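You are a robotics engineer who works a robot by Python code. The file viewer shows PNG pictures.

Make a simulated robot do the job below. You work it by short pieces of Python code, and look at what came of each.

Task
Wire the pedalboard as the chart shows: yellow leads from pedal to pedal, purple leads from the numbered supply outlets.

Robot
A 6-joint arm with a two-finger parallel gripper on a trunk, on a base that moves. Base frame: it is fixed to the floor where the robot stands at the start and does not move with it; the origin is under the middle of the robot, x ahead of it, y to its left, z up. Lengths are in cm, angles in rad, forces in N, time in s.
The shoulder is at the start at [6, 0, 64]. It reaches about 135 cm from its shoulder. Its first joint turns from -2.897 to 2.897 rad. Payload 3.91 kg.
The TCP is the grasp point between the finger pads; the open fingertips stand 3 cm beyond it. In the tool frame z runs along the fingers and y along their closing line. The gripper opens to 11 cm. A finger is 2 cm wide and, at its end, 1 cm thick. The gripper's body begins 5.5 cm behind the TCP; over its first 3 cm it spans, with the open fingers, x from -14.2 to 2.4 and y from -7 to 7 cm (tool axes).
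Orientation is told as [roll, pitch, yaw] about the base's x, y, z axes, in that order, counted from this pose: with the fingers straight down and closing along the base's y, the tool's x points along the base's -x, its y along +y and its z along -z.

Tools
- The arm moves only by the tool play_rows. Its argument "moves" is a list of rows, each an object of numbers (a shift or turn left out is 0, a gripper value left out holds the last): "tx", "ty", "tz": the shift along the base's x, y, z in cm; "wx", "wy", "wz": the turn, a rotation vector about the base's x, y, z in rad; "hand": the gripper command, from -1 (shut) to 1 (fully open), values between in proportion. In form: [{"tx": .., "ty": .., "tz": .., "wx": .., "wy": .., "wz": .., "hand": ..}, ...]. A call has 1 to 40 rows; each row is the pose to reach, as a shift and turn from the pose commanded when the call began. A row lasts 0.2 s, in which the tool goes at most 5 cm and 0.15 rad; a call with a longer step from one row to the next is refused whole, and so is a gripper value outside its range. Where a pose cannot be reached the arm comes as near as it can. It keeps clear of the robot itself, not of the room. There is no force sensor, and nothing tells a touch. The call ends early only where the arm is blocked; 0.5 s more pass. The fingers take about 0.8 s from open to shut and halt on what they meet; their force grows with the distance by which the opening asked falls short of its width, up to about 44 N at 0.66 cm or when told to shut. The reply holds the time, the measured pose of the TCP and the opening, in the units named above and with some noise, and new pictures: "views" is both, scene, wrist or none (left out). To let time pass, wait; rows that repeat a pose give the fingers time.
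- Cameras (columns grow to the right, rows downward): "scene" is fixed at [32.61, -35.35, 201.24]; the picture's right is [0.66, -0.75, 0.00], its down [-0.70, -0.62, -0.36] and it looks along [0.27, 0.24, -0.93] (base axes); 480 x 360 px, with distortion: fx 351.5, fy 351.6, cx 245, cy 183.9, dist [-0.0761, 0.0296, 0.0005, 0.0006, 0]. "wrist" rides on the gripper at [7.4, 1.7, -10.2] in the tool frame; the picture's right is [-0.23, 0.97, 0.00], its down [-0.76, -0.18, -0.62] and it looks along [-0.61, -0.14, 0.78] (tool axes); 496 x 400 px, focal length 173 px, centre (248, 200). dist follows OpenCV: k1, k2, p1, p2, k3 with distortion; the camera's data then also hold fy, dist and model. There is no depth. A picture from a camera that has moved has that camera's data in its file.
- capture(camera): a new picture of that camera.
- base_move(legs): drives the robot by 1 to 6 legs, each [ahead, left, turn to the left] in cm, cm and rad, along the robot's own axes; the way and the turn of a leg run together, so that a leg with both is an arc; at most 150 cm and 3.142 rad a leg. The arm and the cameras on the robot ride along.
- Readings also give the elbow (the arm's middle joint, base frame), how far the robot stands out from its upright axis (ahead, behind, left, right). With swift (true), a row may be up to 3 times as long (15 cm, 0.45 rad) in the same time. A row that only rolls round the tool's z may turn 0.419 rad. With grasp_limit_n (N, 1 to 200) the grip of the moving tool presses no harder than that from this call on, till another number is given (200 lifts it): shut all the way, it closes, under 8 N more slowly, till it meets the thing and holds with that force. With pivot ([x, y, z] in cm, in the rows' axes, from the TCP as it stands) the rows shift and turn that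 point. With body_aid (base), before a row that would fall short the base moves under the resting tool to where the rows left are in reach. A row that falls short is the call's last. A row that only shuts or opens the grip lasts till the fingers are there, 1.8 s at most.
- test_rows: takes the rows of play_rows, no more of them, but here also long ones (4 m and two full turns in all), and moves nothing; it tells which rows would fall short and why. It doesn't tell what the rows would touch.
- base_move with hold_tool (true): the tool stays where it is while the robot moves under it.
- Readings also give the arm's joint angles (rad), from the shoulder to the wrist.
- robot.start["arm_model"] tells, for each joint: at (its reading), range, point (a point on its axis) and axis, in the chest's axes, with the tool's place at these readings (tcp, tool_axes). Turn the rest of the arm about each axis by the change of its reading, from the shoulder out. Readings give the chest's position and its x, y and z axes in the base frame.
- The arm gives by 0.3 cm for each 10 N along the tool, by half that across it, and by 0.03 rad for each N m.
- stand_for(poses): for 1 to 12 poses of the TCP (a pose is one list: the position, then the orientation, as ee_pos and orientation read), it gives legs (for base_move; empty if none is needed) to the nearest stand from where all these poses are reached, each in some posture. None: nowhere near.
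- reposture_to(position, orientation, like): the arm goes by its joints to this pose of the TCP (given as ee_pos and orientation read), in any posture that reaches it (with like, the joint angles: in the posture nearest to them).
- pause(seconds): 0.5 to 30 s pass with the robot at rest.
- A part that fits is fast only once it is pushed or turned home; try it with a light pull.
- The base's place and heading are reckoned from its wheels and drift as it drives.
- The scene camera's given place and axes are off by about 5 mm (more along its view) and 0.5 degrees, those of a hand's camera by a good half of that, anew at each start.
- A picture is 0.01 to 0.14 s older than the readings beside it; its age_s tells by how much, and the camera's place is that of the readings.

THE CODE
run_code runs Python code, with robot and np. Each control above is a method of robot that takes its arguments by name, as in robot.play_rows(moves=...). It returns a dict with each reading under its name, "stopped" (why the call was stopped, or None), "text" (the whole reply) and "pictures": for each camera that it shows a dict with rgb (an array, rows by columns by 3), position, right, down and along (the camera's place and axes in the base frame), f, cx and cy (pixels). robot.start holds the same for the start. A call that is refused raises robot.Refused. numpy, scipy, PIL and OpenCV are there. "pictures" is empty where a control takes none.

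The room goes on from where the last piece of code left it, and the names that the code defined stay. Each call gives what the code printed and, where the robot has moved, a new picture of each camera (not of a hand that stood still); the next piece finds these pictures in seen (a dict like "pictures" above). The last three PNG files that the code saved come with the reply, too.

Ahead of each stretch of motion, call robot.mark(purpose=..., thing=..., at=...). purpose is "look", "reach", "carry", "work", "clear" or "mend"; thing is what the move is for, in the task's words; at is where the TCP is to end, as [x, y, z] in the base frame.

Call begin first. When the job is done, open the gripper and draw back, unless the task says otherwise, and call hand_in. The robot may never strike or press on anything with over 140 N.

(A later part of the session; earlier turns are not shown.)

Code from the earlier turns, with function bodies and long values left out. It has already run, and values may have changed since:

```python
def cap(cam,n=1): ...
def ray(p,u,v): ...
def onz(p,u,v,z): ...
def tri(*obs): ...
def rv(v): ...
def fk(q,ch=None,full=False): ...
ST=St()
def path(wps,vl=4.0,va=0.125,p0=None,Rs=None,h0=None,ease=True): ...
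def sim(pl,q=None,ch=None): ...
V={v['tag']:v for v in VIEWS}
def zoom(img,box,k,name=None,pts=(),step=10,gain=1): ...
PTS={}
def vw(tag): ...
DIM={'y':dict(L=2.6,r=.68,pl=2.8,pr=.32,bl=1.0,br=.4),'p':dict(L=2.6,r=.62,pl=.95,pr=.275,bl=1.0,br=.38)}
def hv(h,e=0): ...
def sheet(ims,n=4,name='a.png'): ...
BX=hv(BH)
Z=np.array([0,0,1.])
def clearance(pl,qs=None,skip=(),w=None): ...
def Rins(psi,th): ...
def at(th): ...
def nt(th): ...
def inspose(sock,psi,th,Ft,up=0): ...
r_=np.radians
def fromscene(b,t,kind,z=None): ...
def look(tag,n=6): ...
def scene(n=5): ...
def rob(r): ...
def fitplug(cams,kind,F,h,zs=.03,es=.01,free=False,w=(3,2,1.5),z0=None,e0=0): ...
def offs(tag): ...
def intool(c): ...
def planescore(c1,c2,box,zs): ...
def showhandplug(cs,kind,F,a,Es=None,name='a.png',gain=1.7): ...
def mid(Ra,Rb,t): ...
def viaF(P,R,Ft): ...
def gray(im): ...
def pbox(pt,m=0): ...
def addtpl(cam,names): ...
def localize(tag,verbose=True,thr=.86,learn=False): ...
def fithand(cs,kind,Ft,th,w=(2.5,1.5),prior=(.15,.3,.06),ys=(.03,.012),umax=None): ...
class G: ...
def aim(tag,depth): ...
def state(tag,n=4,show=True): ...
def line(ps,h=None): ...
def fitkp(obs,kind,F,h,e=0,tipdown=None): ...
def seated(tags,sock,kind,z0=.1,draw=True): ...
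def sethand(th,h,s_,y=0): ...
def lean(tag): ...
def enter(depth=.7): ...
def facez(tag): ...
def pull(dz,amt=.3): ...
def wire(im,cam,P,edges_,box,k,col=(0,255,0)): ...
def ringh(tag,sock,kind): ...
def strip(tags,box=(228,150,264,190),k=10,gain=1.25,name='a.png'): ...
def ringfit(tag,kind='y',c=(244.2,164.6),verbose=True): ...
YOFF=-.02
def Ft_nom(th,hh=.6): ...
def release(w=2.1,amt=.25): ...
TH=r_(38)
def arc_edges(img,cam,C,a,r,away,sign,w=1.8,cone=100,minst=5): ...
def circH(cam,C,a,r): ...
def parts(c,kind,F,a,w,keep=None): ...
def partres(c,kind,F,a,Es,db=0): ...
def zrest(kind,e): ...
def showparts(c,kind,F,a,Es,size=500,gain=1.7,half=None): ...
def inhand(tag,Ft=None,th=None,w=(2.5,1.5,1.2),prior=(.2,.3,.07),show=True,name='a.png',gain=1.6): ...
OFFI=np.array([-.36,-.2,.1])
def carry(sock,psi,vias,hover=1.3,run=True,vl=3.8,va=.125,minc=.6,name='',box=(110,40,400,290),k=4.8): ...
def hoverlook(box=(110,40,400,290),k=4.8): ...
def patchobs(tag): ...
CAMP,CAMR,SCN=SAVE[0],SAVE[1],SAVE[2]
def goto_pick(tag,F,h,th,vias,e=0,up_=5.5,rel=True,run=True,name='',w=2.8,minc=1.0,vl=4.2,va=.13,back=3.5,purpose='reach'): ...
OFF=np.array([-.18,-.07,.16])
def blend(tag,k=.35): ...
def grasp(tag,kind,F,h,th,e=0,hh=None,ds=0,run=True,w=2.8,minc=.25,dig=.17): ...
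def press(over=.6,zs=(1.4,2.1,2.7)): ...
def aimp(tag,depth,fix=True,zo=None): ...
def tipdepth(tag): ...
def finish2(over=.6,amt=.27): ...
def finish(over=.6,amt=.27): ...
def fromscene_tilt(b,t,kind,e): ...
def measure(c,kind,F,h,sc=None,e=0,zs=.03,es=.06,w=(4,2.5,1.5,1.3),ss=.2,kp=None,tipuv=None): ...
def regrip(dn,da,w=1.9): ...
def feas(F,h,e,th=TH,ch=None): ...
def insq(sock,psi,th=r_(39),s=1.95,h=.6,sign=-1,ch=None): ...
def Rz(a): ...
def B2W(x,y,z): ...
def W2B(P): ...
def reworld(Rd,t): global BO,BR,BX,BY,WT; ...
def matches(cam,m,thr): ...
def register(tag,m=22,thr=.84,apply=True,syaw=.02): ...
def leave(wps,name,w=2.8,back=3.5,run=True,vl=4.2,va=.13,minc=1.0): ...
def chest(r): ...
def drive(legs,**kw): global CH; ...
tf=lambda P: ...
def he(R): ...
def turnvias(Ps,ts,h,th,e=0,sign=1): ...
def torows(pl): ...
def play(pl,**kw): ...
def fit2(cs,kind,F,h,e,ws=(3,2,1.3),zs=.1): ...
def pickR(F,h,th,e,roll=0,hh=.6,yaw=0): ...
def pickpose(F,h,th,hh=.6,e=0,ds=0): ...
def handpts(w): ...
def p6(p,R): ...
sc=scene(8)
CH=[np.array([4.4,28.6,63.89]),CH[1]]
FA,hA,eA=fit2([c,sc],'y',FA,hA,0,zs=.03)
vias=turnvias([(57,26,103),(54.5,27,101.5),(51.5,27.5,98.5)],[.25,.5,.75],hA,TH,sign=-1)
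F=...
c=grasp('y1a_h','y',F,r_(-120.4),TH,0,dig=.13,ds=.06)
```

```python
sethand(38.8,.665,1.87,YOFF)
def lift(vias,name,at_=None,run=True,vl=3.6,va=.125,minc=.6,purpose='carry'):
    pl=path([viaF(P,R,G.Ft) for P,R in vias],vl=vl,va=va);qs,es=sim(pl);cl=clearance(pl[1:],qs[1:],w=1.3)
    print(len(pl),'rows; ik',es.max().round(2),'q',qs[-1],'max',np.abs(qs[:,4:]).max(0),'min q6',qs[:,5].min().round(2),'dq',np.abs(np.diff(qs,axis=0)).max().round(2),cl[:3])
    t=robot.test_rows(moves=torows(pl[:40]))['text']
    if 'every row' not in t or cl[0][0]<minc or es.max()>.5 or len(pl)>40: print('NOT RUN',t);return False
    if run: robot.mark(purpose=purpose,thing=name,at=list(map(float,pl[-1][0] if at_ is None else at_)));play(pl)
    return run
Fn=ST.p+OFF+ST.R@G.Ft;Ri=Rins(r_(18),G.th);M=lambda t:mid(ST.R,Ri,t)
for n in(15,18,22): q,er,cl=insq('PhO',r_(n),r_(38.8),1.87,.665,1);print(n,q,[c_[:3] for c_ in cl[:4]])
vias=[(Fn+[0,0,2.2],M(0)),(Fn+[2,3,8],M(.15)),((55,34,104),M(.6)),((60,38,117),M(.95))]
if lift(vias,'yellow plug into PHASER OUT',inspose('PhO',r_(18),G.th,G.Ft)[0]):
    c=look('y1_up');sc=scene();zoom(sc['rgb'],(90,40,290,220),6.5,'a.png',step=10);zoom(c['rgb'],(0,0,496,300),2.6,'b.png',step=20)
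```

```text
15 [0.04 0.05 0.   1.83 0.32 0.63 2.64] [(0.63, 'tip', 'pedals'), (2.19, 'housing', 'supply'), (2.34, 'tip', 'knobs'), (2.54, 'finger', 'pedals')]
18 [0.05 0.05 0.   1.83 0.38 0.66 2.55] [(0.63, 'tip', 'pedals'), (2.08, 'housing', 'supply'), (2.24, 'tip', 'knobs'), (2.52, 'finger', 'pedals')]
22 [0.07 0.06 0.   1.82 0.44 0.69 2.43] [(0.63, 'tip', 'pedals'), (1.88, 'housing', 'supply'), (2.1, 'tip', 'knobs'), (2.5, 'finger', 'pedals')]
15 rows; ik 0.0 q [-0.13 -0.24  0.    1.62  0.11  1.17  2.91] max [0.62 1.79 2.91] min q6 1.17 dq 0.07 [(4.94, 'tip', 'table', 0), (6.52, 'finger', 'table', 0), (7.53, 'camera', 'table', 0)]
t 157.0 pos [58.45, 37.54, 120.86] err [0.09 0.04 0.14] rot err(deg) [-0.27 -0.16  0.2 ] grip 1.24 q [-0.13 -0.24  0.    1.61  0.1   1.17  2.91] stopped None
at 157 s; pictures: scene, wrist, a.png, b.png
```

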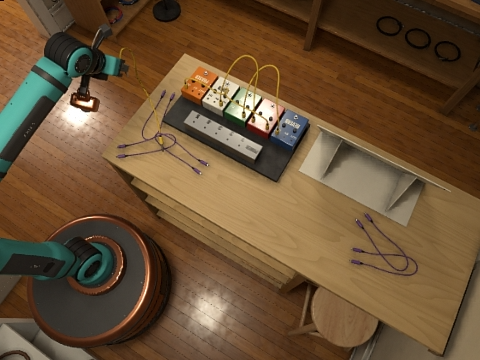

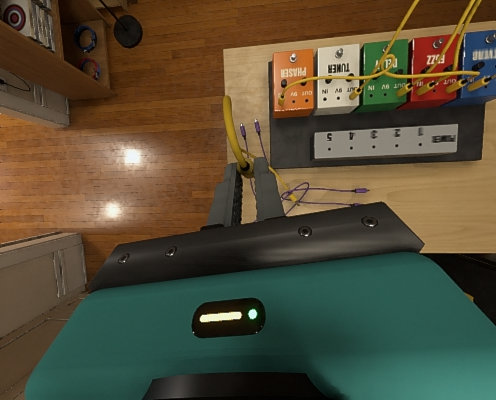

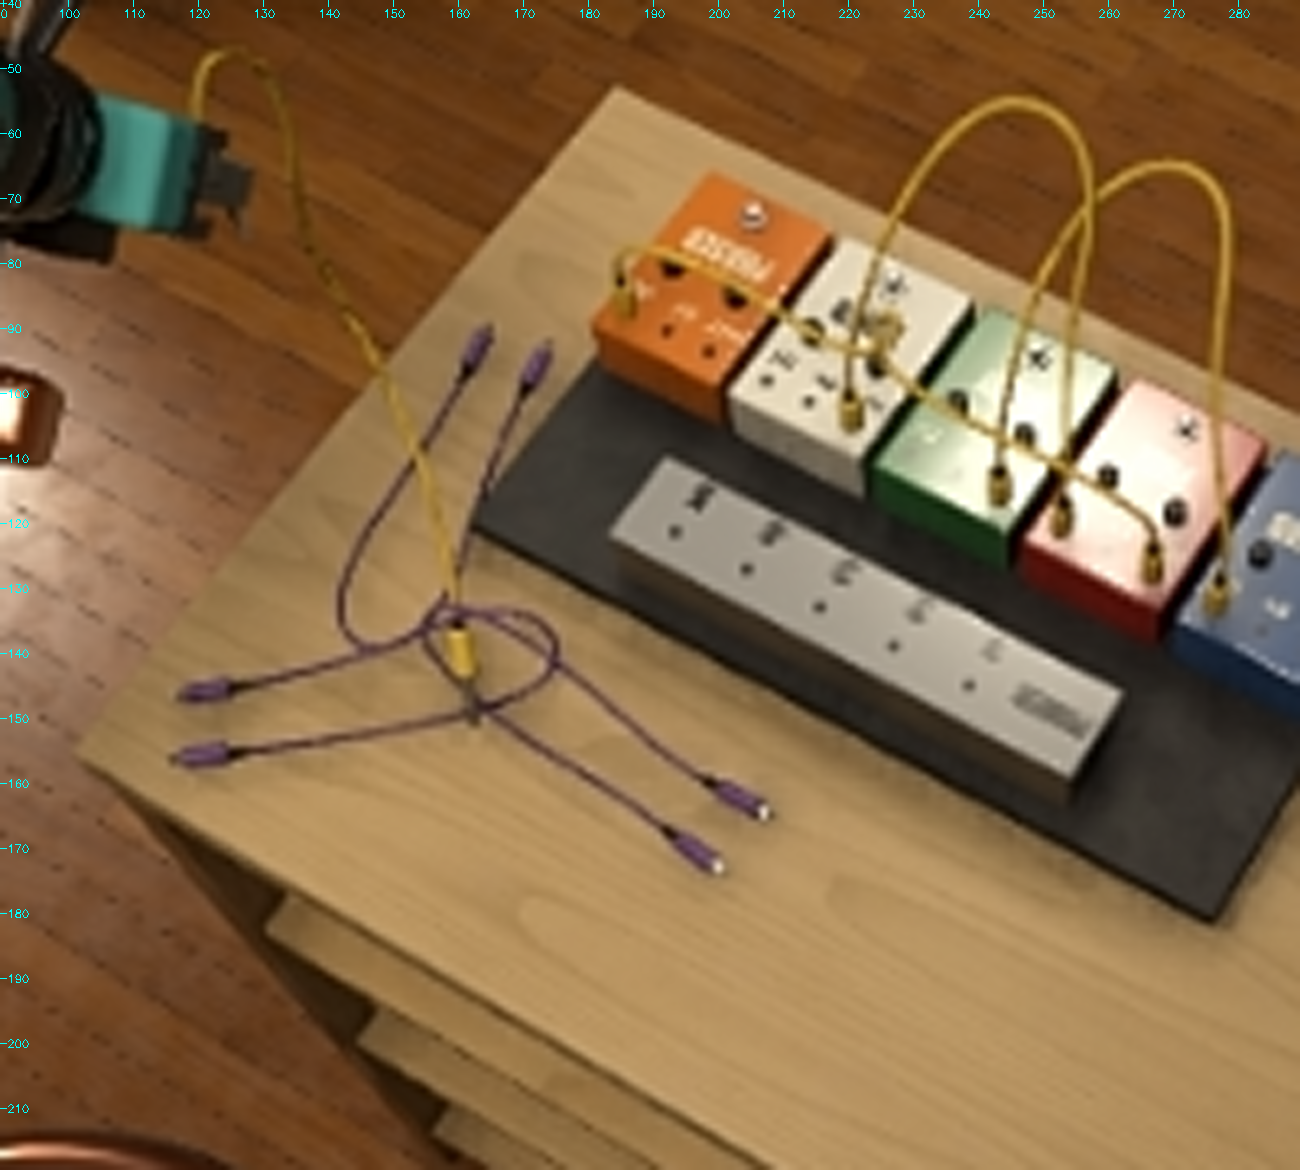

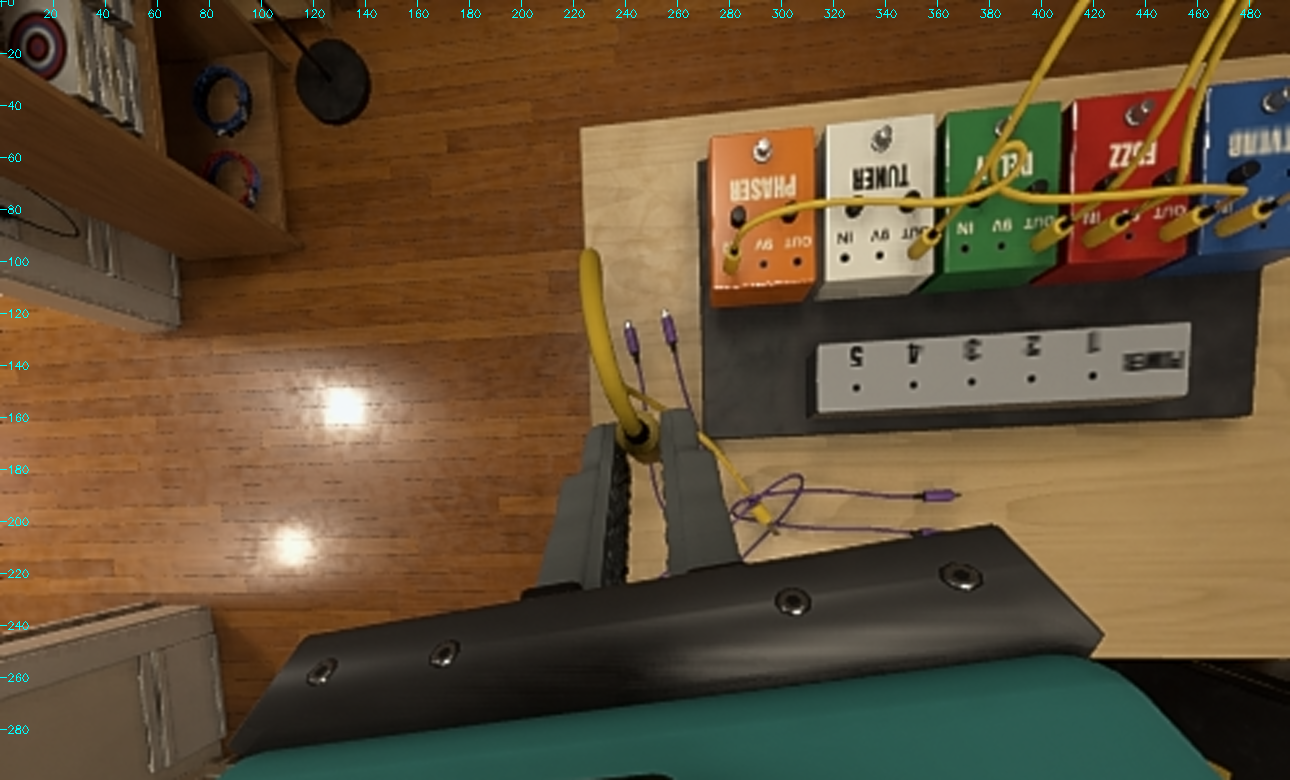

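```python
if lift([((58.5,35.5,128),Rins(r_(22),G.th))],'yellow plug into PHASER OUT',inspose('PhO',r_(18),G.th,G.Ft)[0],vl=2.6):
    c=look('y1_up2');sc=scene();zoom(sc['rgb'],(70,20,270,200),6.5,'a.png',step=10);zoom(c['rgb'],(160,60,400,240),5,'b.png',step=10)
```

```text
6 rows; ik 0.01 q [-0.03 -0.22  0.    1.41  0.22  1.31  2.81] max [0.22 1.31 2.89] min q6 1.18 dq 0.04 [(29.43, 'upper', 'table', 0), (32.23, 'tip', 'supply', 0), (32.34, 'tip', 'plugPhI', 0)]
t 158.9 pos [56.59, 34.92, 131.53] err [-0.07  0.19 -0.05] rot err(deg) [-0.54 -0.09 -0.05] grip 1.23 q [-0.04 -0.23  0.    1.41  0.21  1.31  2.81] stopped None
at 160 s; pictures: scene, wrist, a.png, b.png
```

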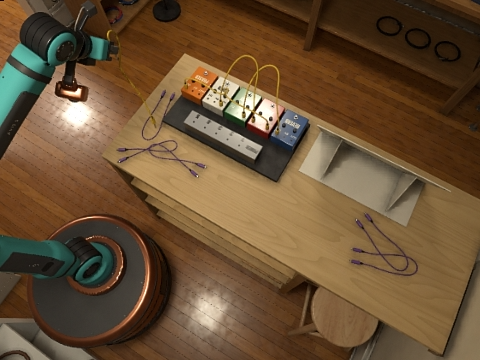

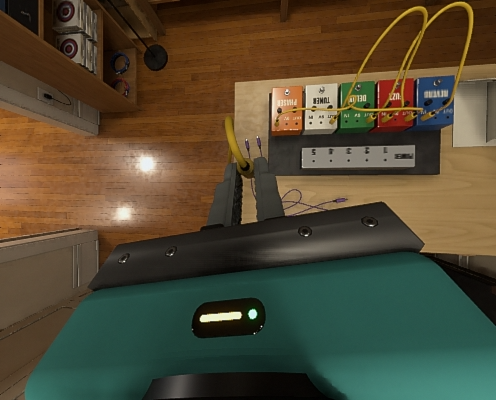

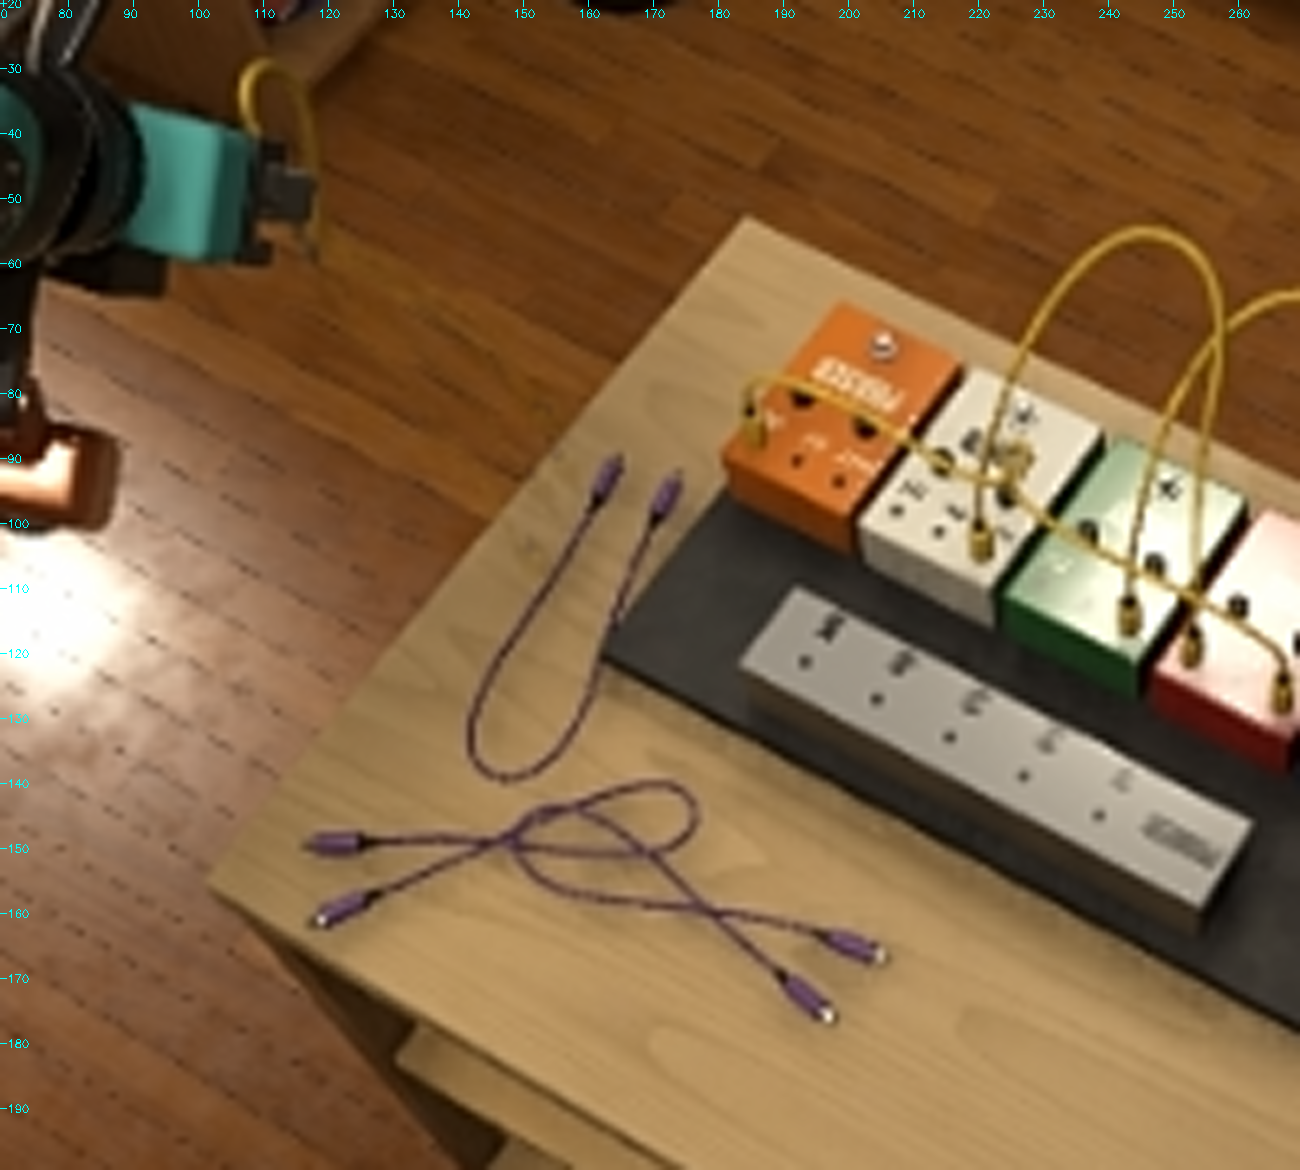

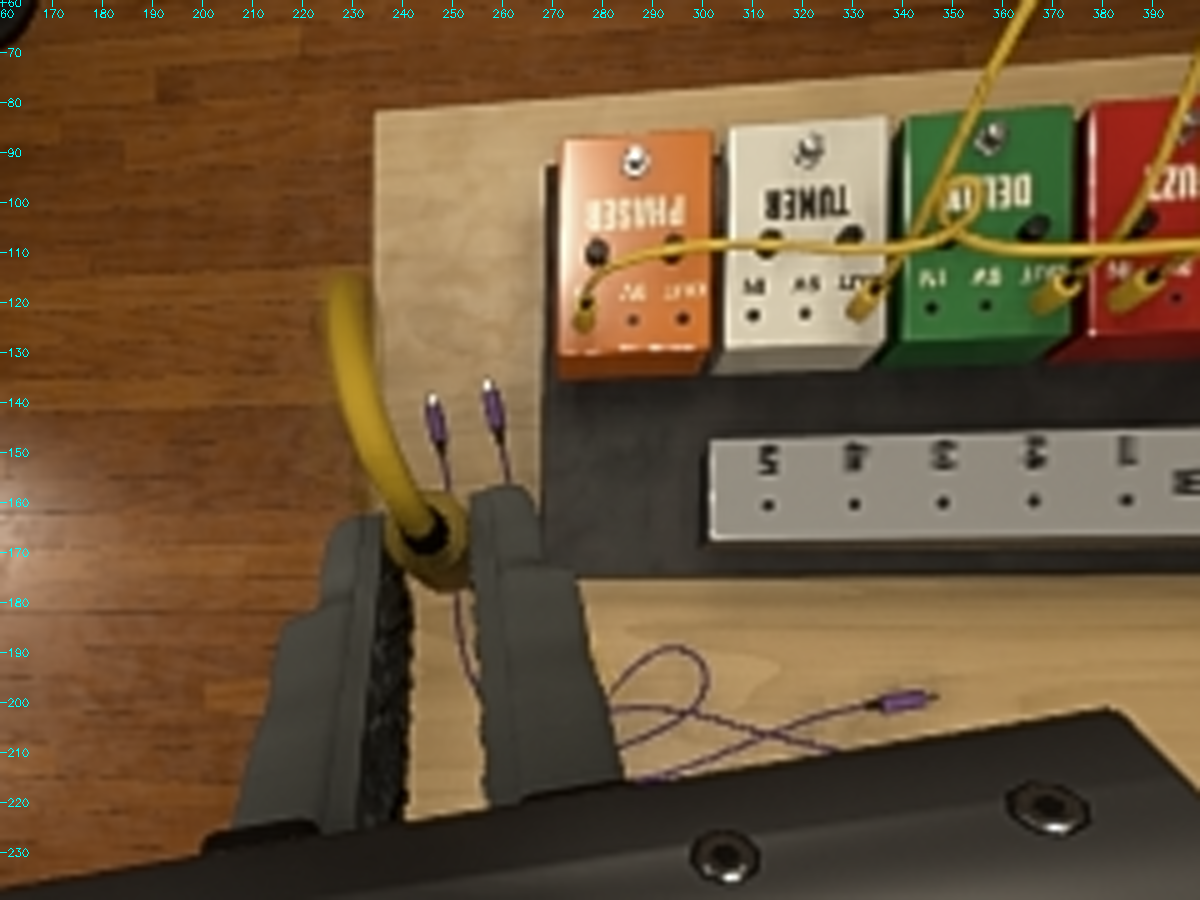

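```python
import time
ims=[]
for i in range(6):
    s_=scene(1);ims.append(zoom(s_['rgb'],(85,20,185,140),4,step=10,gain=1.3));time.sleep(.25)
sheet(ims,3,'a.png')
s_=scene(1);w_=cap('wrist',1);zoom(w_['rgb'],(180,80,320,220),7,'b.png',step=10)
```

```text
at 167 s; pictures: a.png, b.png
```

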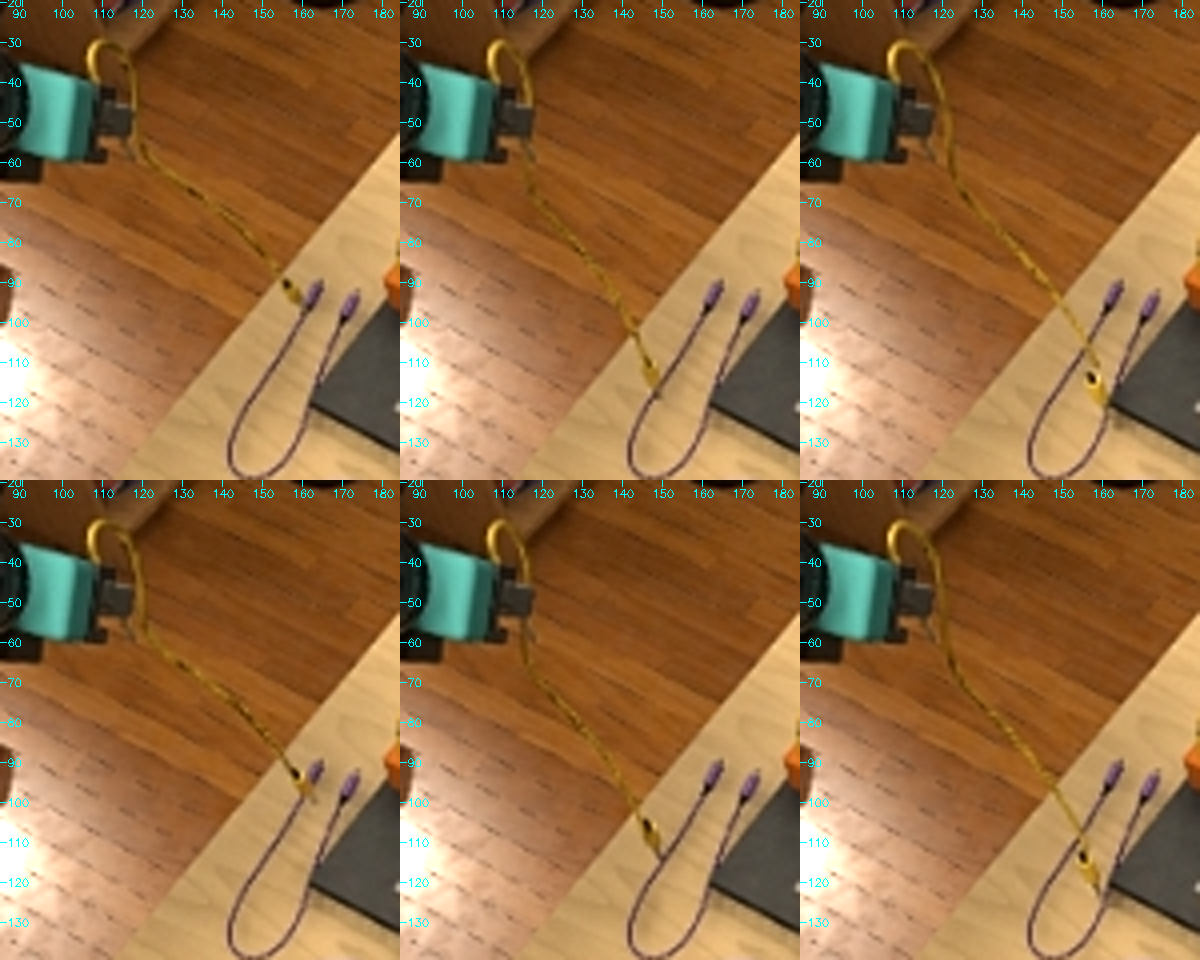

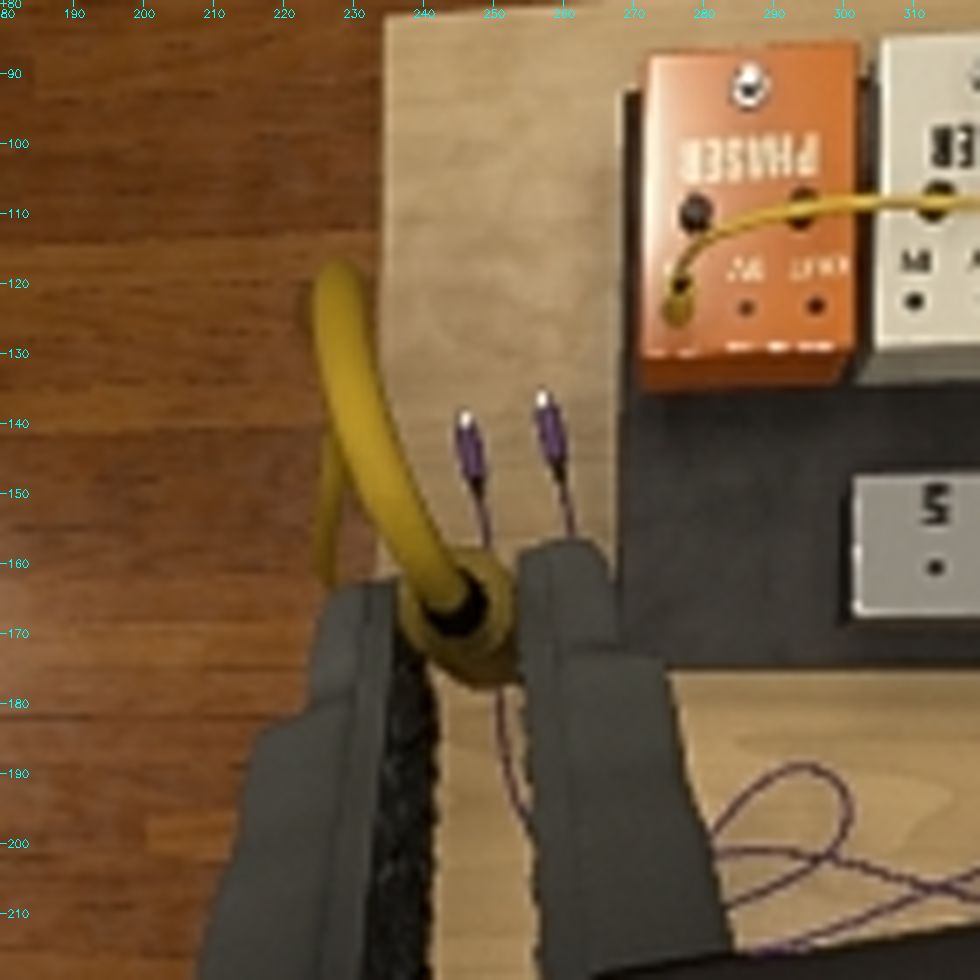

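```python
robot.pause(seconds=8)
def hangpos(n=10,box=(130,80,180,140)):
    out=[]
    S_=[cap('scene',1)['rgb'] for i in range(n)];bg=np.median(S_,0)
    return S_
S_=hangpos(8)
sheet([zoom(s,(125,75,185,135),6,step=10,gain=1.2) for s in S_],4,'a.png')
o,d=ray(SCN,155,106);print([(z,(o+d*(z-o[2])/d[2]).round(1)) for z in(90,94,98)])
```

```text
[(90, array([65.3, 39.4, 90. ])), (94, array([64.1, 36.7, 94. ])), (98, array([62.9, 34.1, 98. ]))]
at 178 s; pictures: scene, wrist, a.png
```

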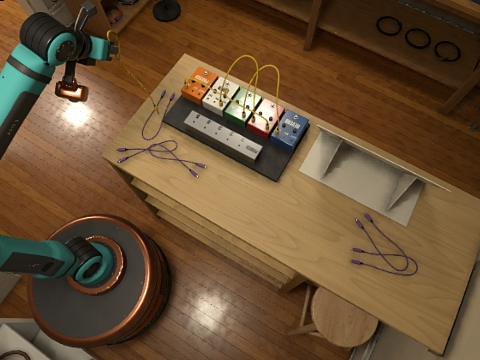

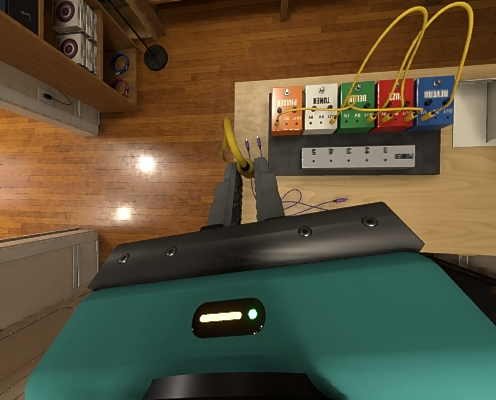

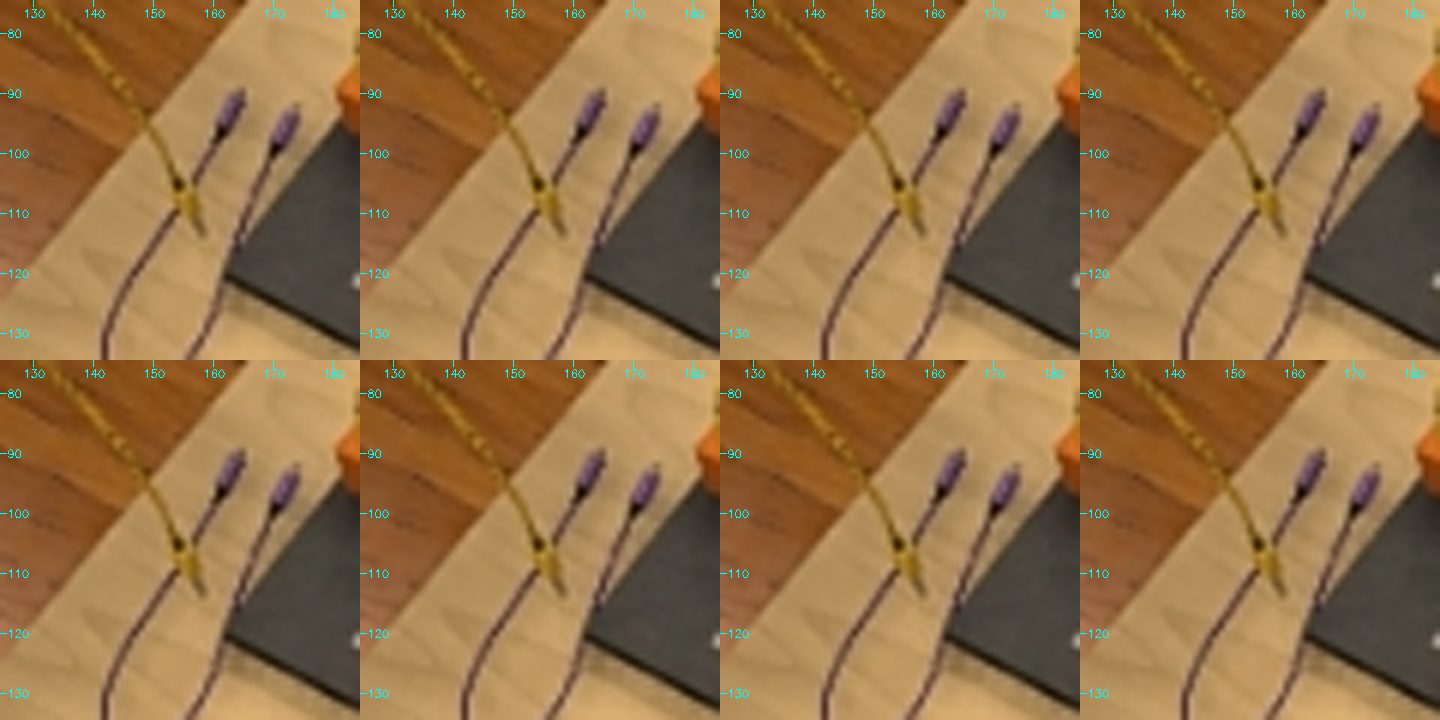

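```python
o,d=ray(SCN,158.3,113.7);print([(z,(o+d*(z-o[2])/d[2]).round(1)) for z in(88,90,92,94)])
psi=r_(17);G.sock='PhO';G.psi=psi;G.name='yellow plug into PHASER OUT'
ph,Rh=inspose('PhO',psi,G.th,G.Ft,DIM['y']['pl']+1.3);ph=ph-OFFI
F0=ST.p+ST.R@G.Ft;F1=np.array([48.3,12.3,126.]);R1=Rins(r_(17),G.th)
pl=[(*viaF(F0+(F1-F0)*t,mid(ST.R,R1,t),G.Ft),-1.) for t in np.arange(1,13)/12]
pl+=[(*viaF(F1-Z*z,R1,G.Ft),-1.) for z in(1.5,3,4.3)]
pl+=path([viaF(P,R1,G.Ft) for P in((51,18.5,119.8),(59,25.5,115),(68.5,29,106),PTS['PhO']-BX*4.5+Z*6)]+[(ph,Rh)],p0=pl[-1][0],Rs=R1,vl=3.4)
qs,es=sim(pl);print(len(pl),es.max(),qs.min(0),qs.max(0),clearance(pl,qs,w=1.3)[:4]);t=robot.test_rows(moves=torows(pl))['text'];print(t)
if 'every row' in t and len(pl)<=40:
    robot.mark(purpose='carry',thing=G.name,at=inspose('PhO',psi,G.th,G.Ft)[0].tolist());play(pl);hoverlook((90,40,300,220),6.3)
```

```text
[(88, array([64.4, 37.3, 88. ])), (90, array([63.8, 36. , 90. ])), (92, array([63.2, 34.7, 92. ])), (94, array([62.7, 33.4, 94. ]))]
31 0.019056207255958475 [ 0.01 -0.35  0.    1.43  0.25  0.72  2.28] [0.6  0.04 0.   1.82 0.52 1.48 2.77] [(3.94, 'tip', 'plugPhI', 30), (4.44, 'housing', 'supply', 30), (4.63, 'tip', 'pedals', 30), (4.68, 'tip', 'knobs', 30)]
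every row is in reach
t 184.4 pos [77.83, 29.45, 99.01] err [-0.09 -0.07  0.09] rot err(deg) [-0.47 -0.44  0.04] grip 1.23 q [0.04 0.04 0.   1.76 0.32 0.71 2.62] stopped None
loc PhO_i 9 pts, median err 0.12 corr [-0.09 -0.23 -0.02] [-0.06 -0.01 -0.03] actual-cmd [-0.14 -0.25  0.04] [-0.54 -0.45 -0.05]
PhO_i in hand: theta 39.2 h 0.647 s 1.855 tip [-2.44 -0.02  6.2 ] [46, 23, 17]
at 184 s; pictures: scene, wrist, a.png, b.png, c.png
```

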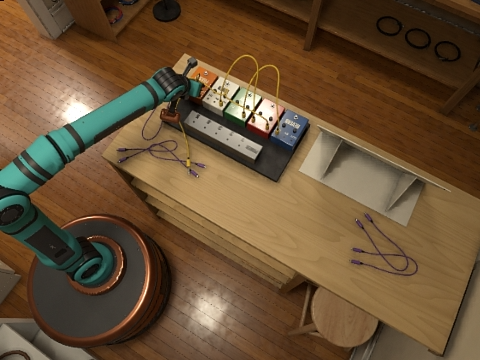

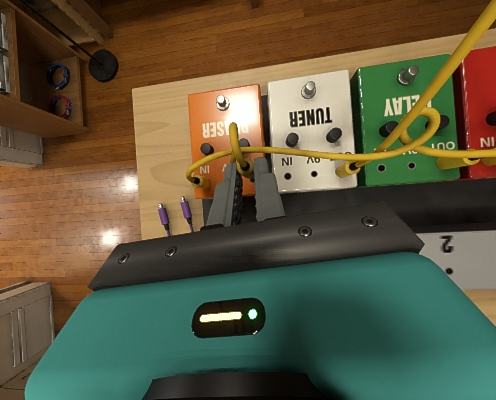

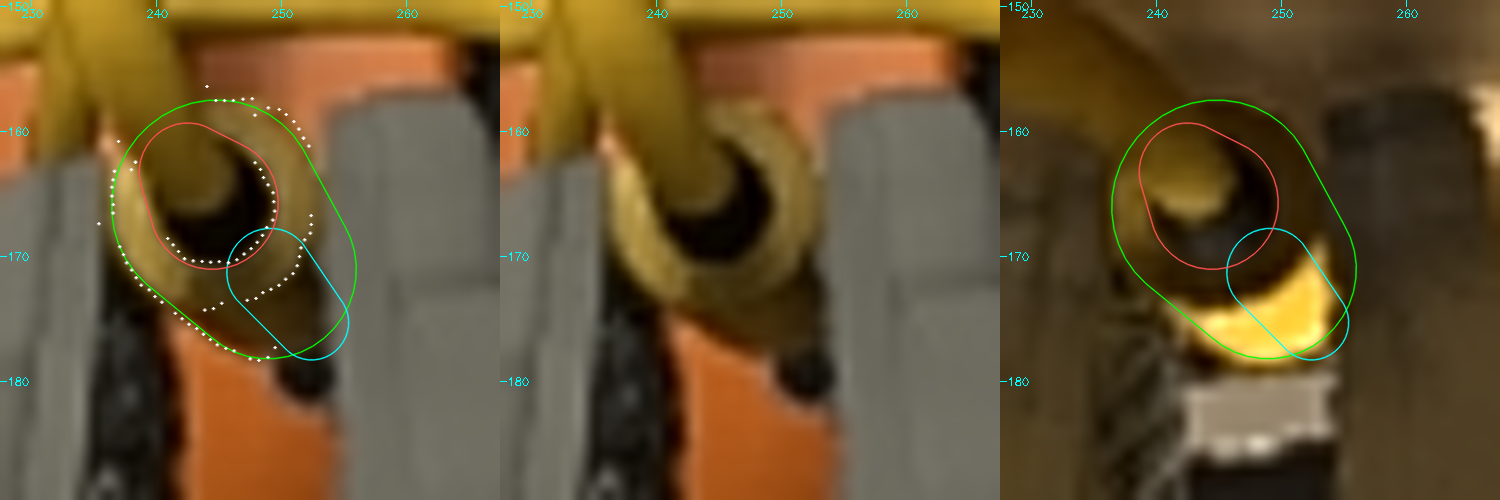

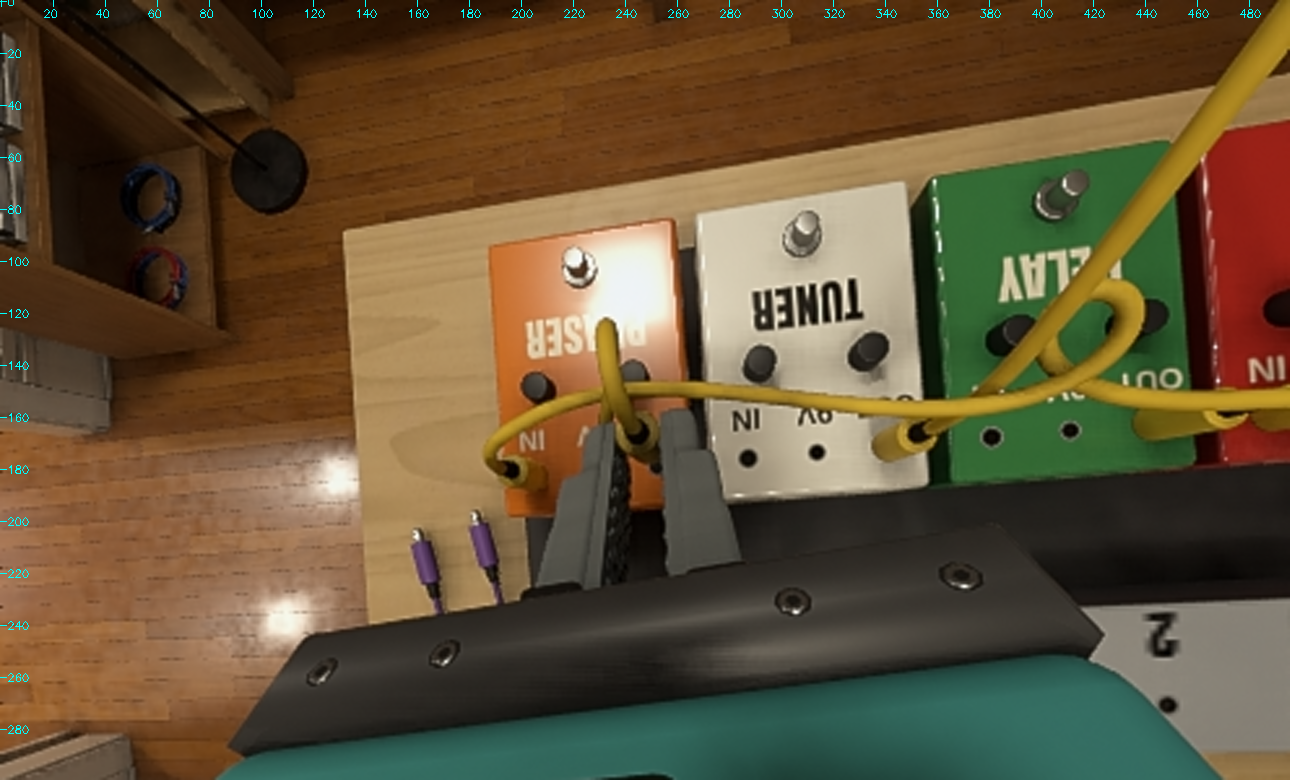

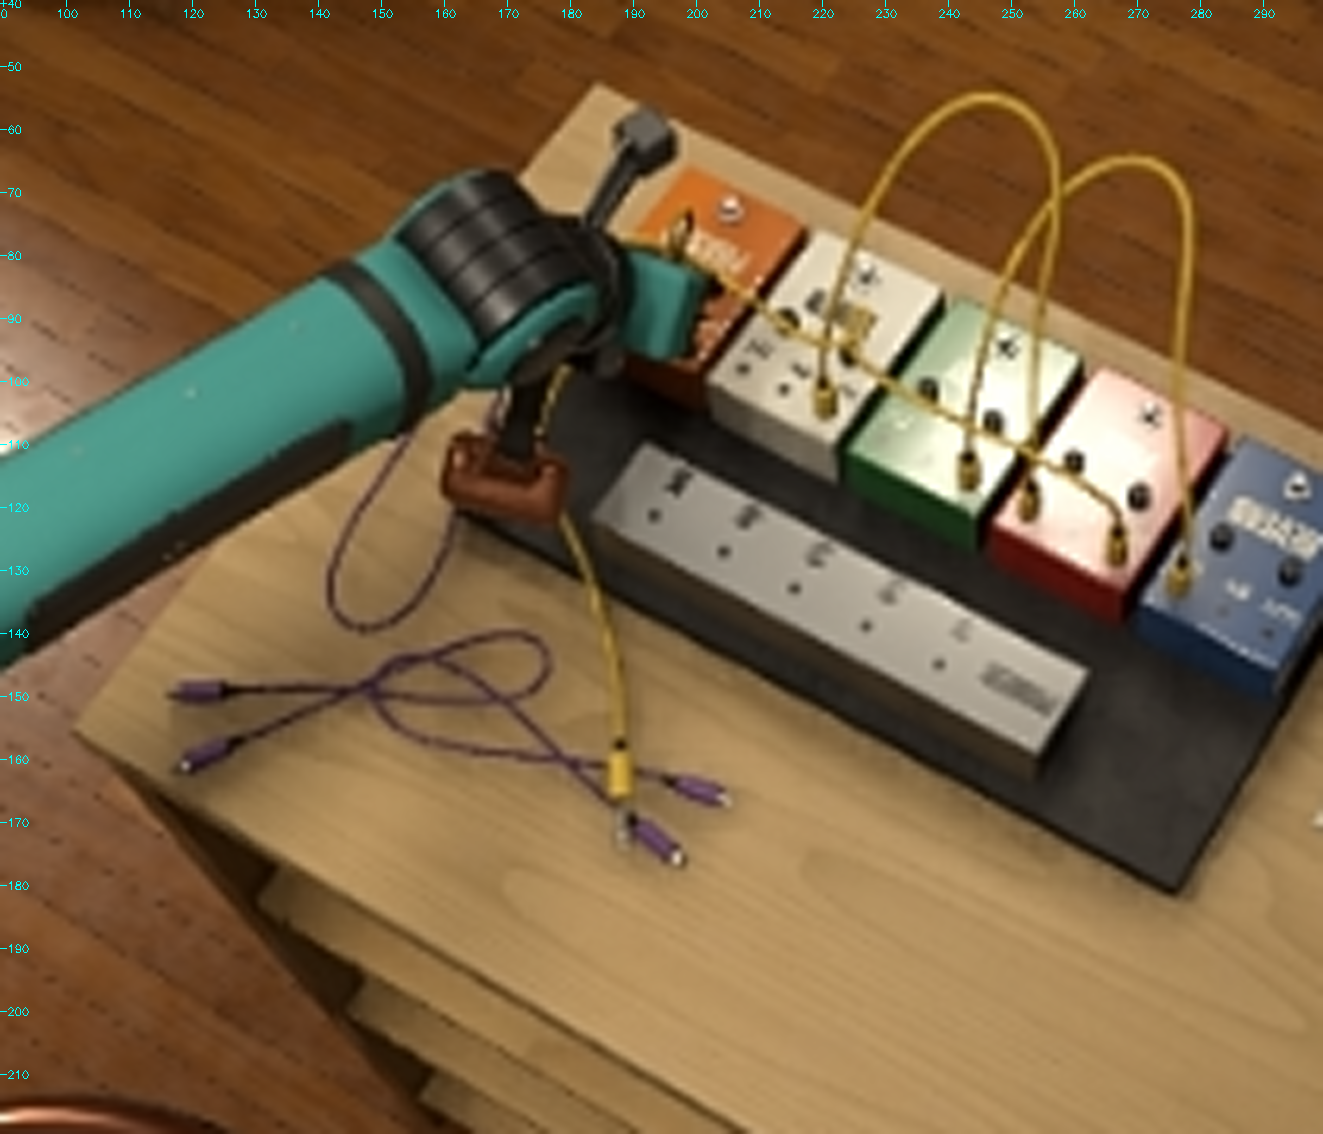

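```python
c=look('tmp',12);zoom(c['rgb'],(205,110,275,180),15,'a.png',step=5,gain=1.5)
sc=scene(12);zoom(sc['rgb'],(165,62,220,112),20,'b.png',step=5,gain=1.1)
```

```text
at 184 s; pictures: a.png, b.png
```

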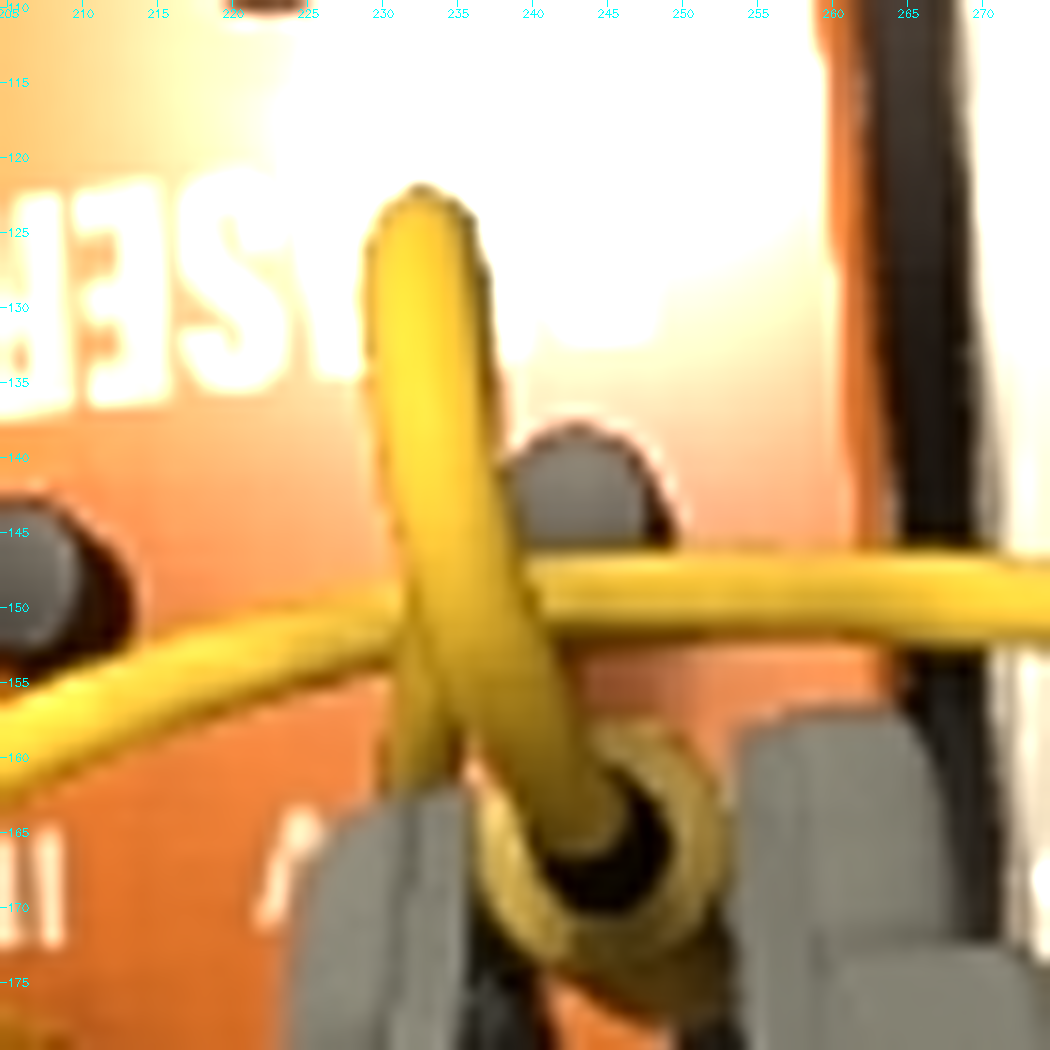

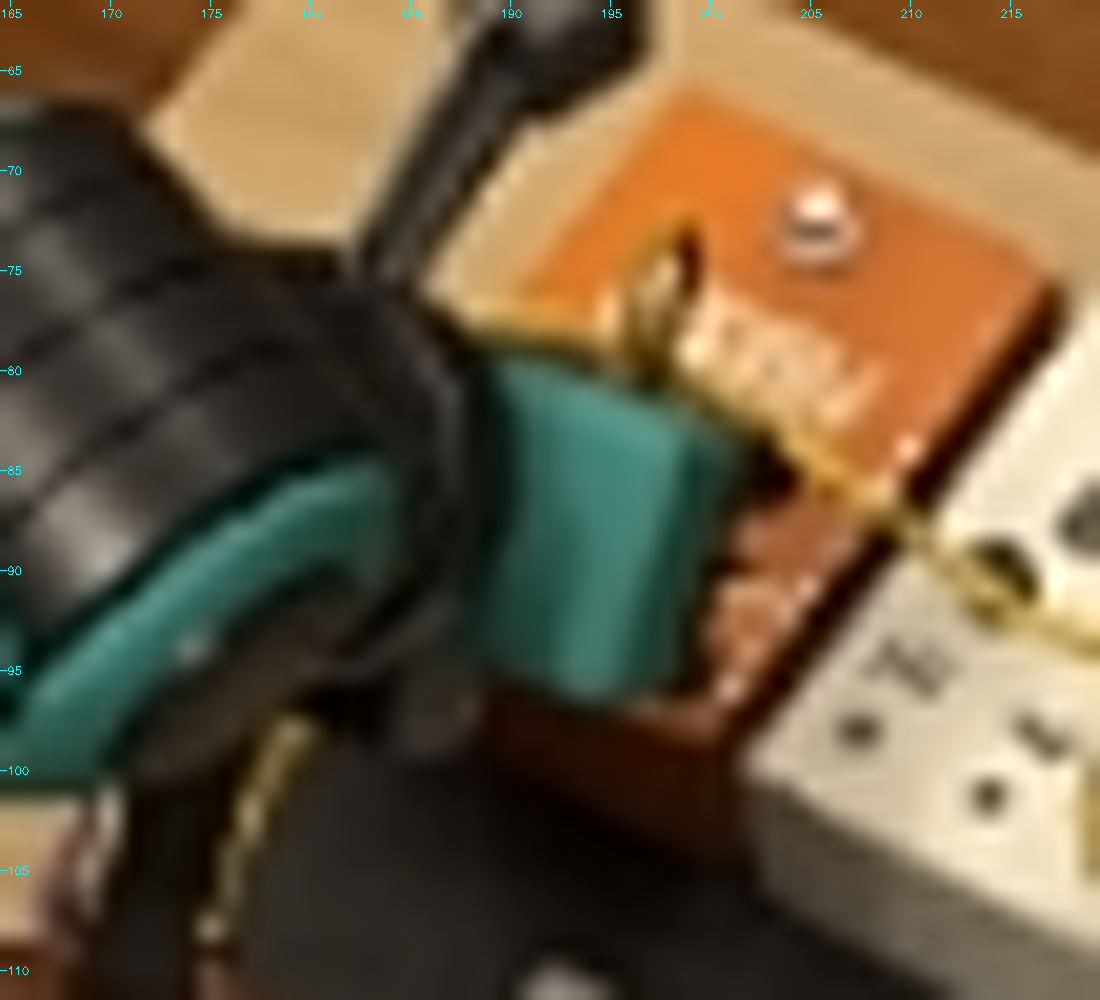

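```python
def trace(img,pts,n=60):
    pts=np.array(pts,float);t=np.r_[0,np.cumsum(np.linalg.norm(np.diff(pts,axis=0),axis=1))]
    from scipy.interpolate import CubicSpline
    return CubicSpline(t,pts)(np.linspace(0,t[-1],n))
localize('y1_up2');w=vw('y1_up2');zoom(w['rgb'],(320,0,496,140),7.5,'a.png',step=10)
print(W2B(tri((w,421,7.5),(sc,246,54.5))[0]),W2B(tri((w,461,2),(sc,269,64.5))[0]))
for nm,uv in dict(tip=(188.5,174),boot=(187.7,157),p2f=(205.5,166.5),p2n=(198,176.5),apex=(177,145),p2loop=(148.5,150),cross=(178,160)).items(): print(nm,W2B(onz(SCN,*uv,85.6)))
```

```text
loc y1_up2 24 pts, median err 0.1 corr [-0.04 -0.17 -0.07] [-0.16  0.11 -0.11] actual-cmd [-0.06 -0.03 -0.12] [-0.69 -0.05 -0.23]
[  8.32   0.84 113.18] [ 10.37  -6.59 111.02]
tip [-27.66   3.75  85.6 ]
boot [-22.19   7.76  85.6 ]
p2f [-22.09   0.04  85.6 ]
p2n [-26.74   0.25  85.6 ]
apex [-20.1   13.98  85.6 ]
p2loop [-27.15  22.05  85.6 ]
cross [-24.99  10.17  85.6 ]
at 184 s; pictures: a.png
```

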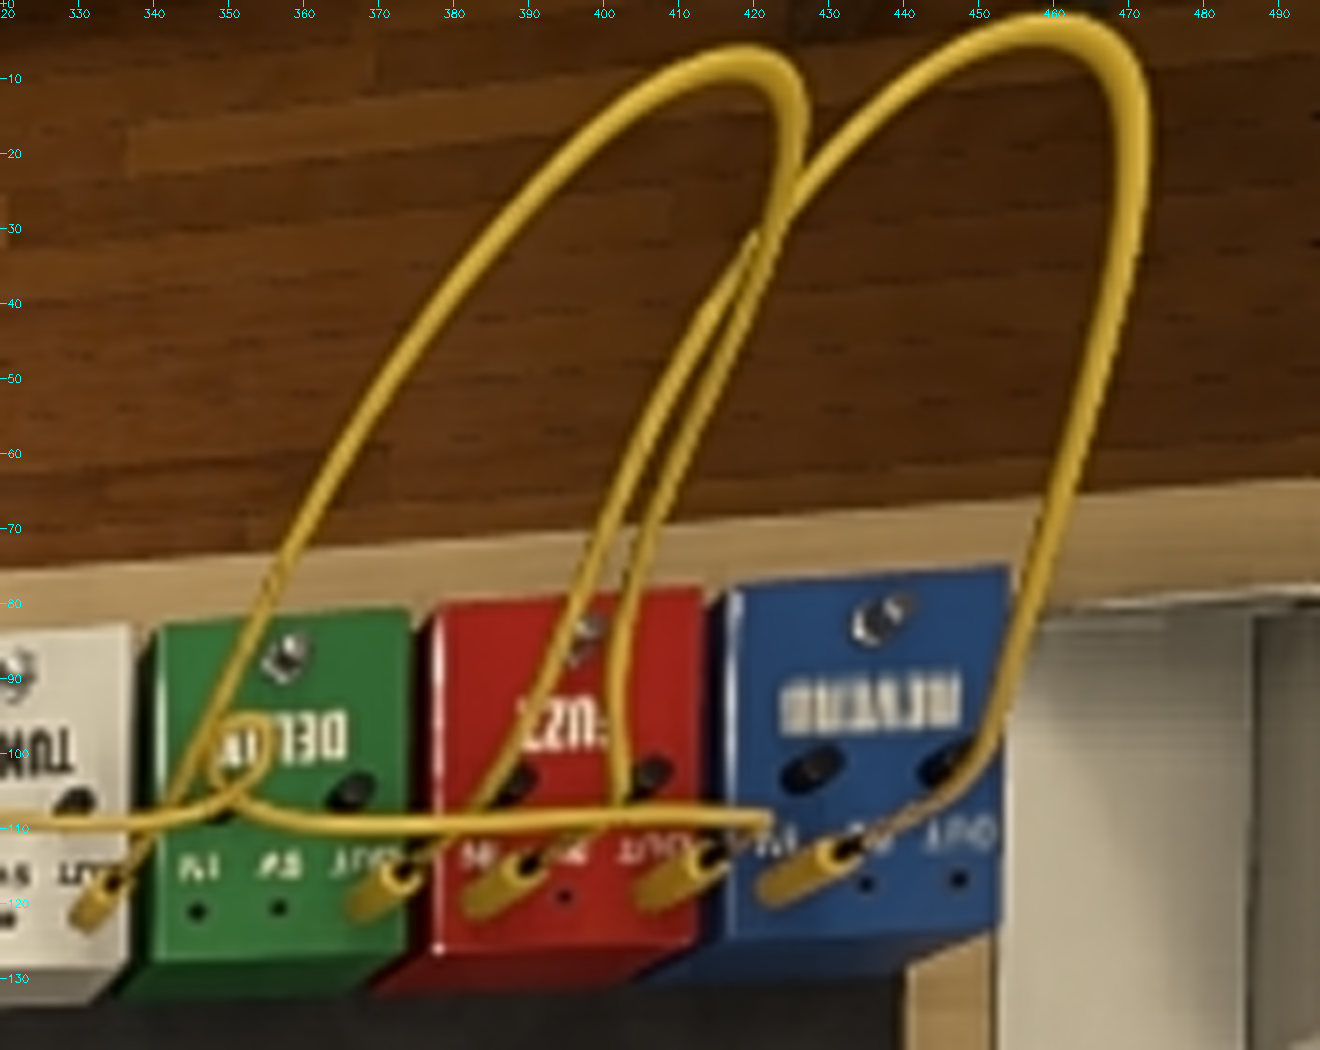

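```python
sethand(39.0,.655,1.86,YOFF)
def Rroll(psi,ro): return rv(hv(r_(psi))*r_(ro))@Rins(r_(psi),G.th)
pl=path([viaF(P,R,G.Ft) for P,R in((B2W(-4.5,16.8,97.5),Rroll(17,0)),(B2W(-15,16,110),Rroll(17,8)),(B2W(-26,11.5,119.5),Rroll(17,20)),(B2W(-29,10,123),Rroll(17,20)),(B2W(-29,10,125.5),Rroll(17,20)))],vl=3.6)
Fa,Fb=B2W(-29,10,125.5),B2W(-29.5,-2,125.5)
pl+=[(*viaF(Fa+(Fb-Fa)*t,Rroll(17,20),G.Ft),-1.) for t in np.arange(1,7)/6]
qs,es=sim(pl);print(len(pl),es.max(),qs.min(0),qs.max(0),clearance(pl,qs,w=1.3)[:4]);t=robot.test_rows(moves=torows(pl))['text'];print(t)
if 'every row' in t:
    robot.mark(purpose='mend',thing='yellow lead for PHASER OUT',at=pl[-1][0].tolist());play(pl)
    S_=[cap('scene',1)['rgb'] for i in range(6)];sheet([zoom(s,(130,80,240,200),4,step=10,gain=1.1) for s in S_],3,'a.png')
    c=look('y1_up3',2);zoom(c['rgb'],(160,60,400,240),5,'b.png',step=10)
```

```text
20 0.01992523999455593 [ 0.05 -0.25  0.    1.37  0.33  0.72  2.4 ] [0.73 0.01 0.   1.82 0.75 1.69 2.62] [(4.68, 'tip', 'plugPhI', 0), (5.26, 'tip', 'pedals', 0), (5.9, 'housing', 'supply', 0), (6.28, 'finger', 'plugPhI', 0)]
every row is in reach
t 189.8 pos [52.48, 4.32, 129.08] err [0.07 0.01 0.24] rot err(deg) [-0.46 -0.08 -0.05] grip 1.24 q [ 0.73 -0.1   0.    1.37  0.74  1.69  2.4 ] stopped None
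at 191 s; pictures: scene, wrist, a.png, b.png
```

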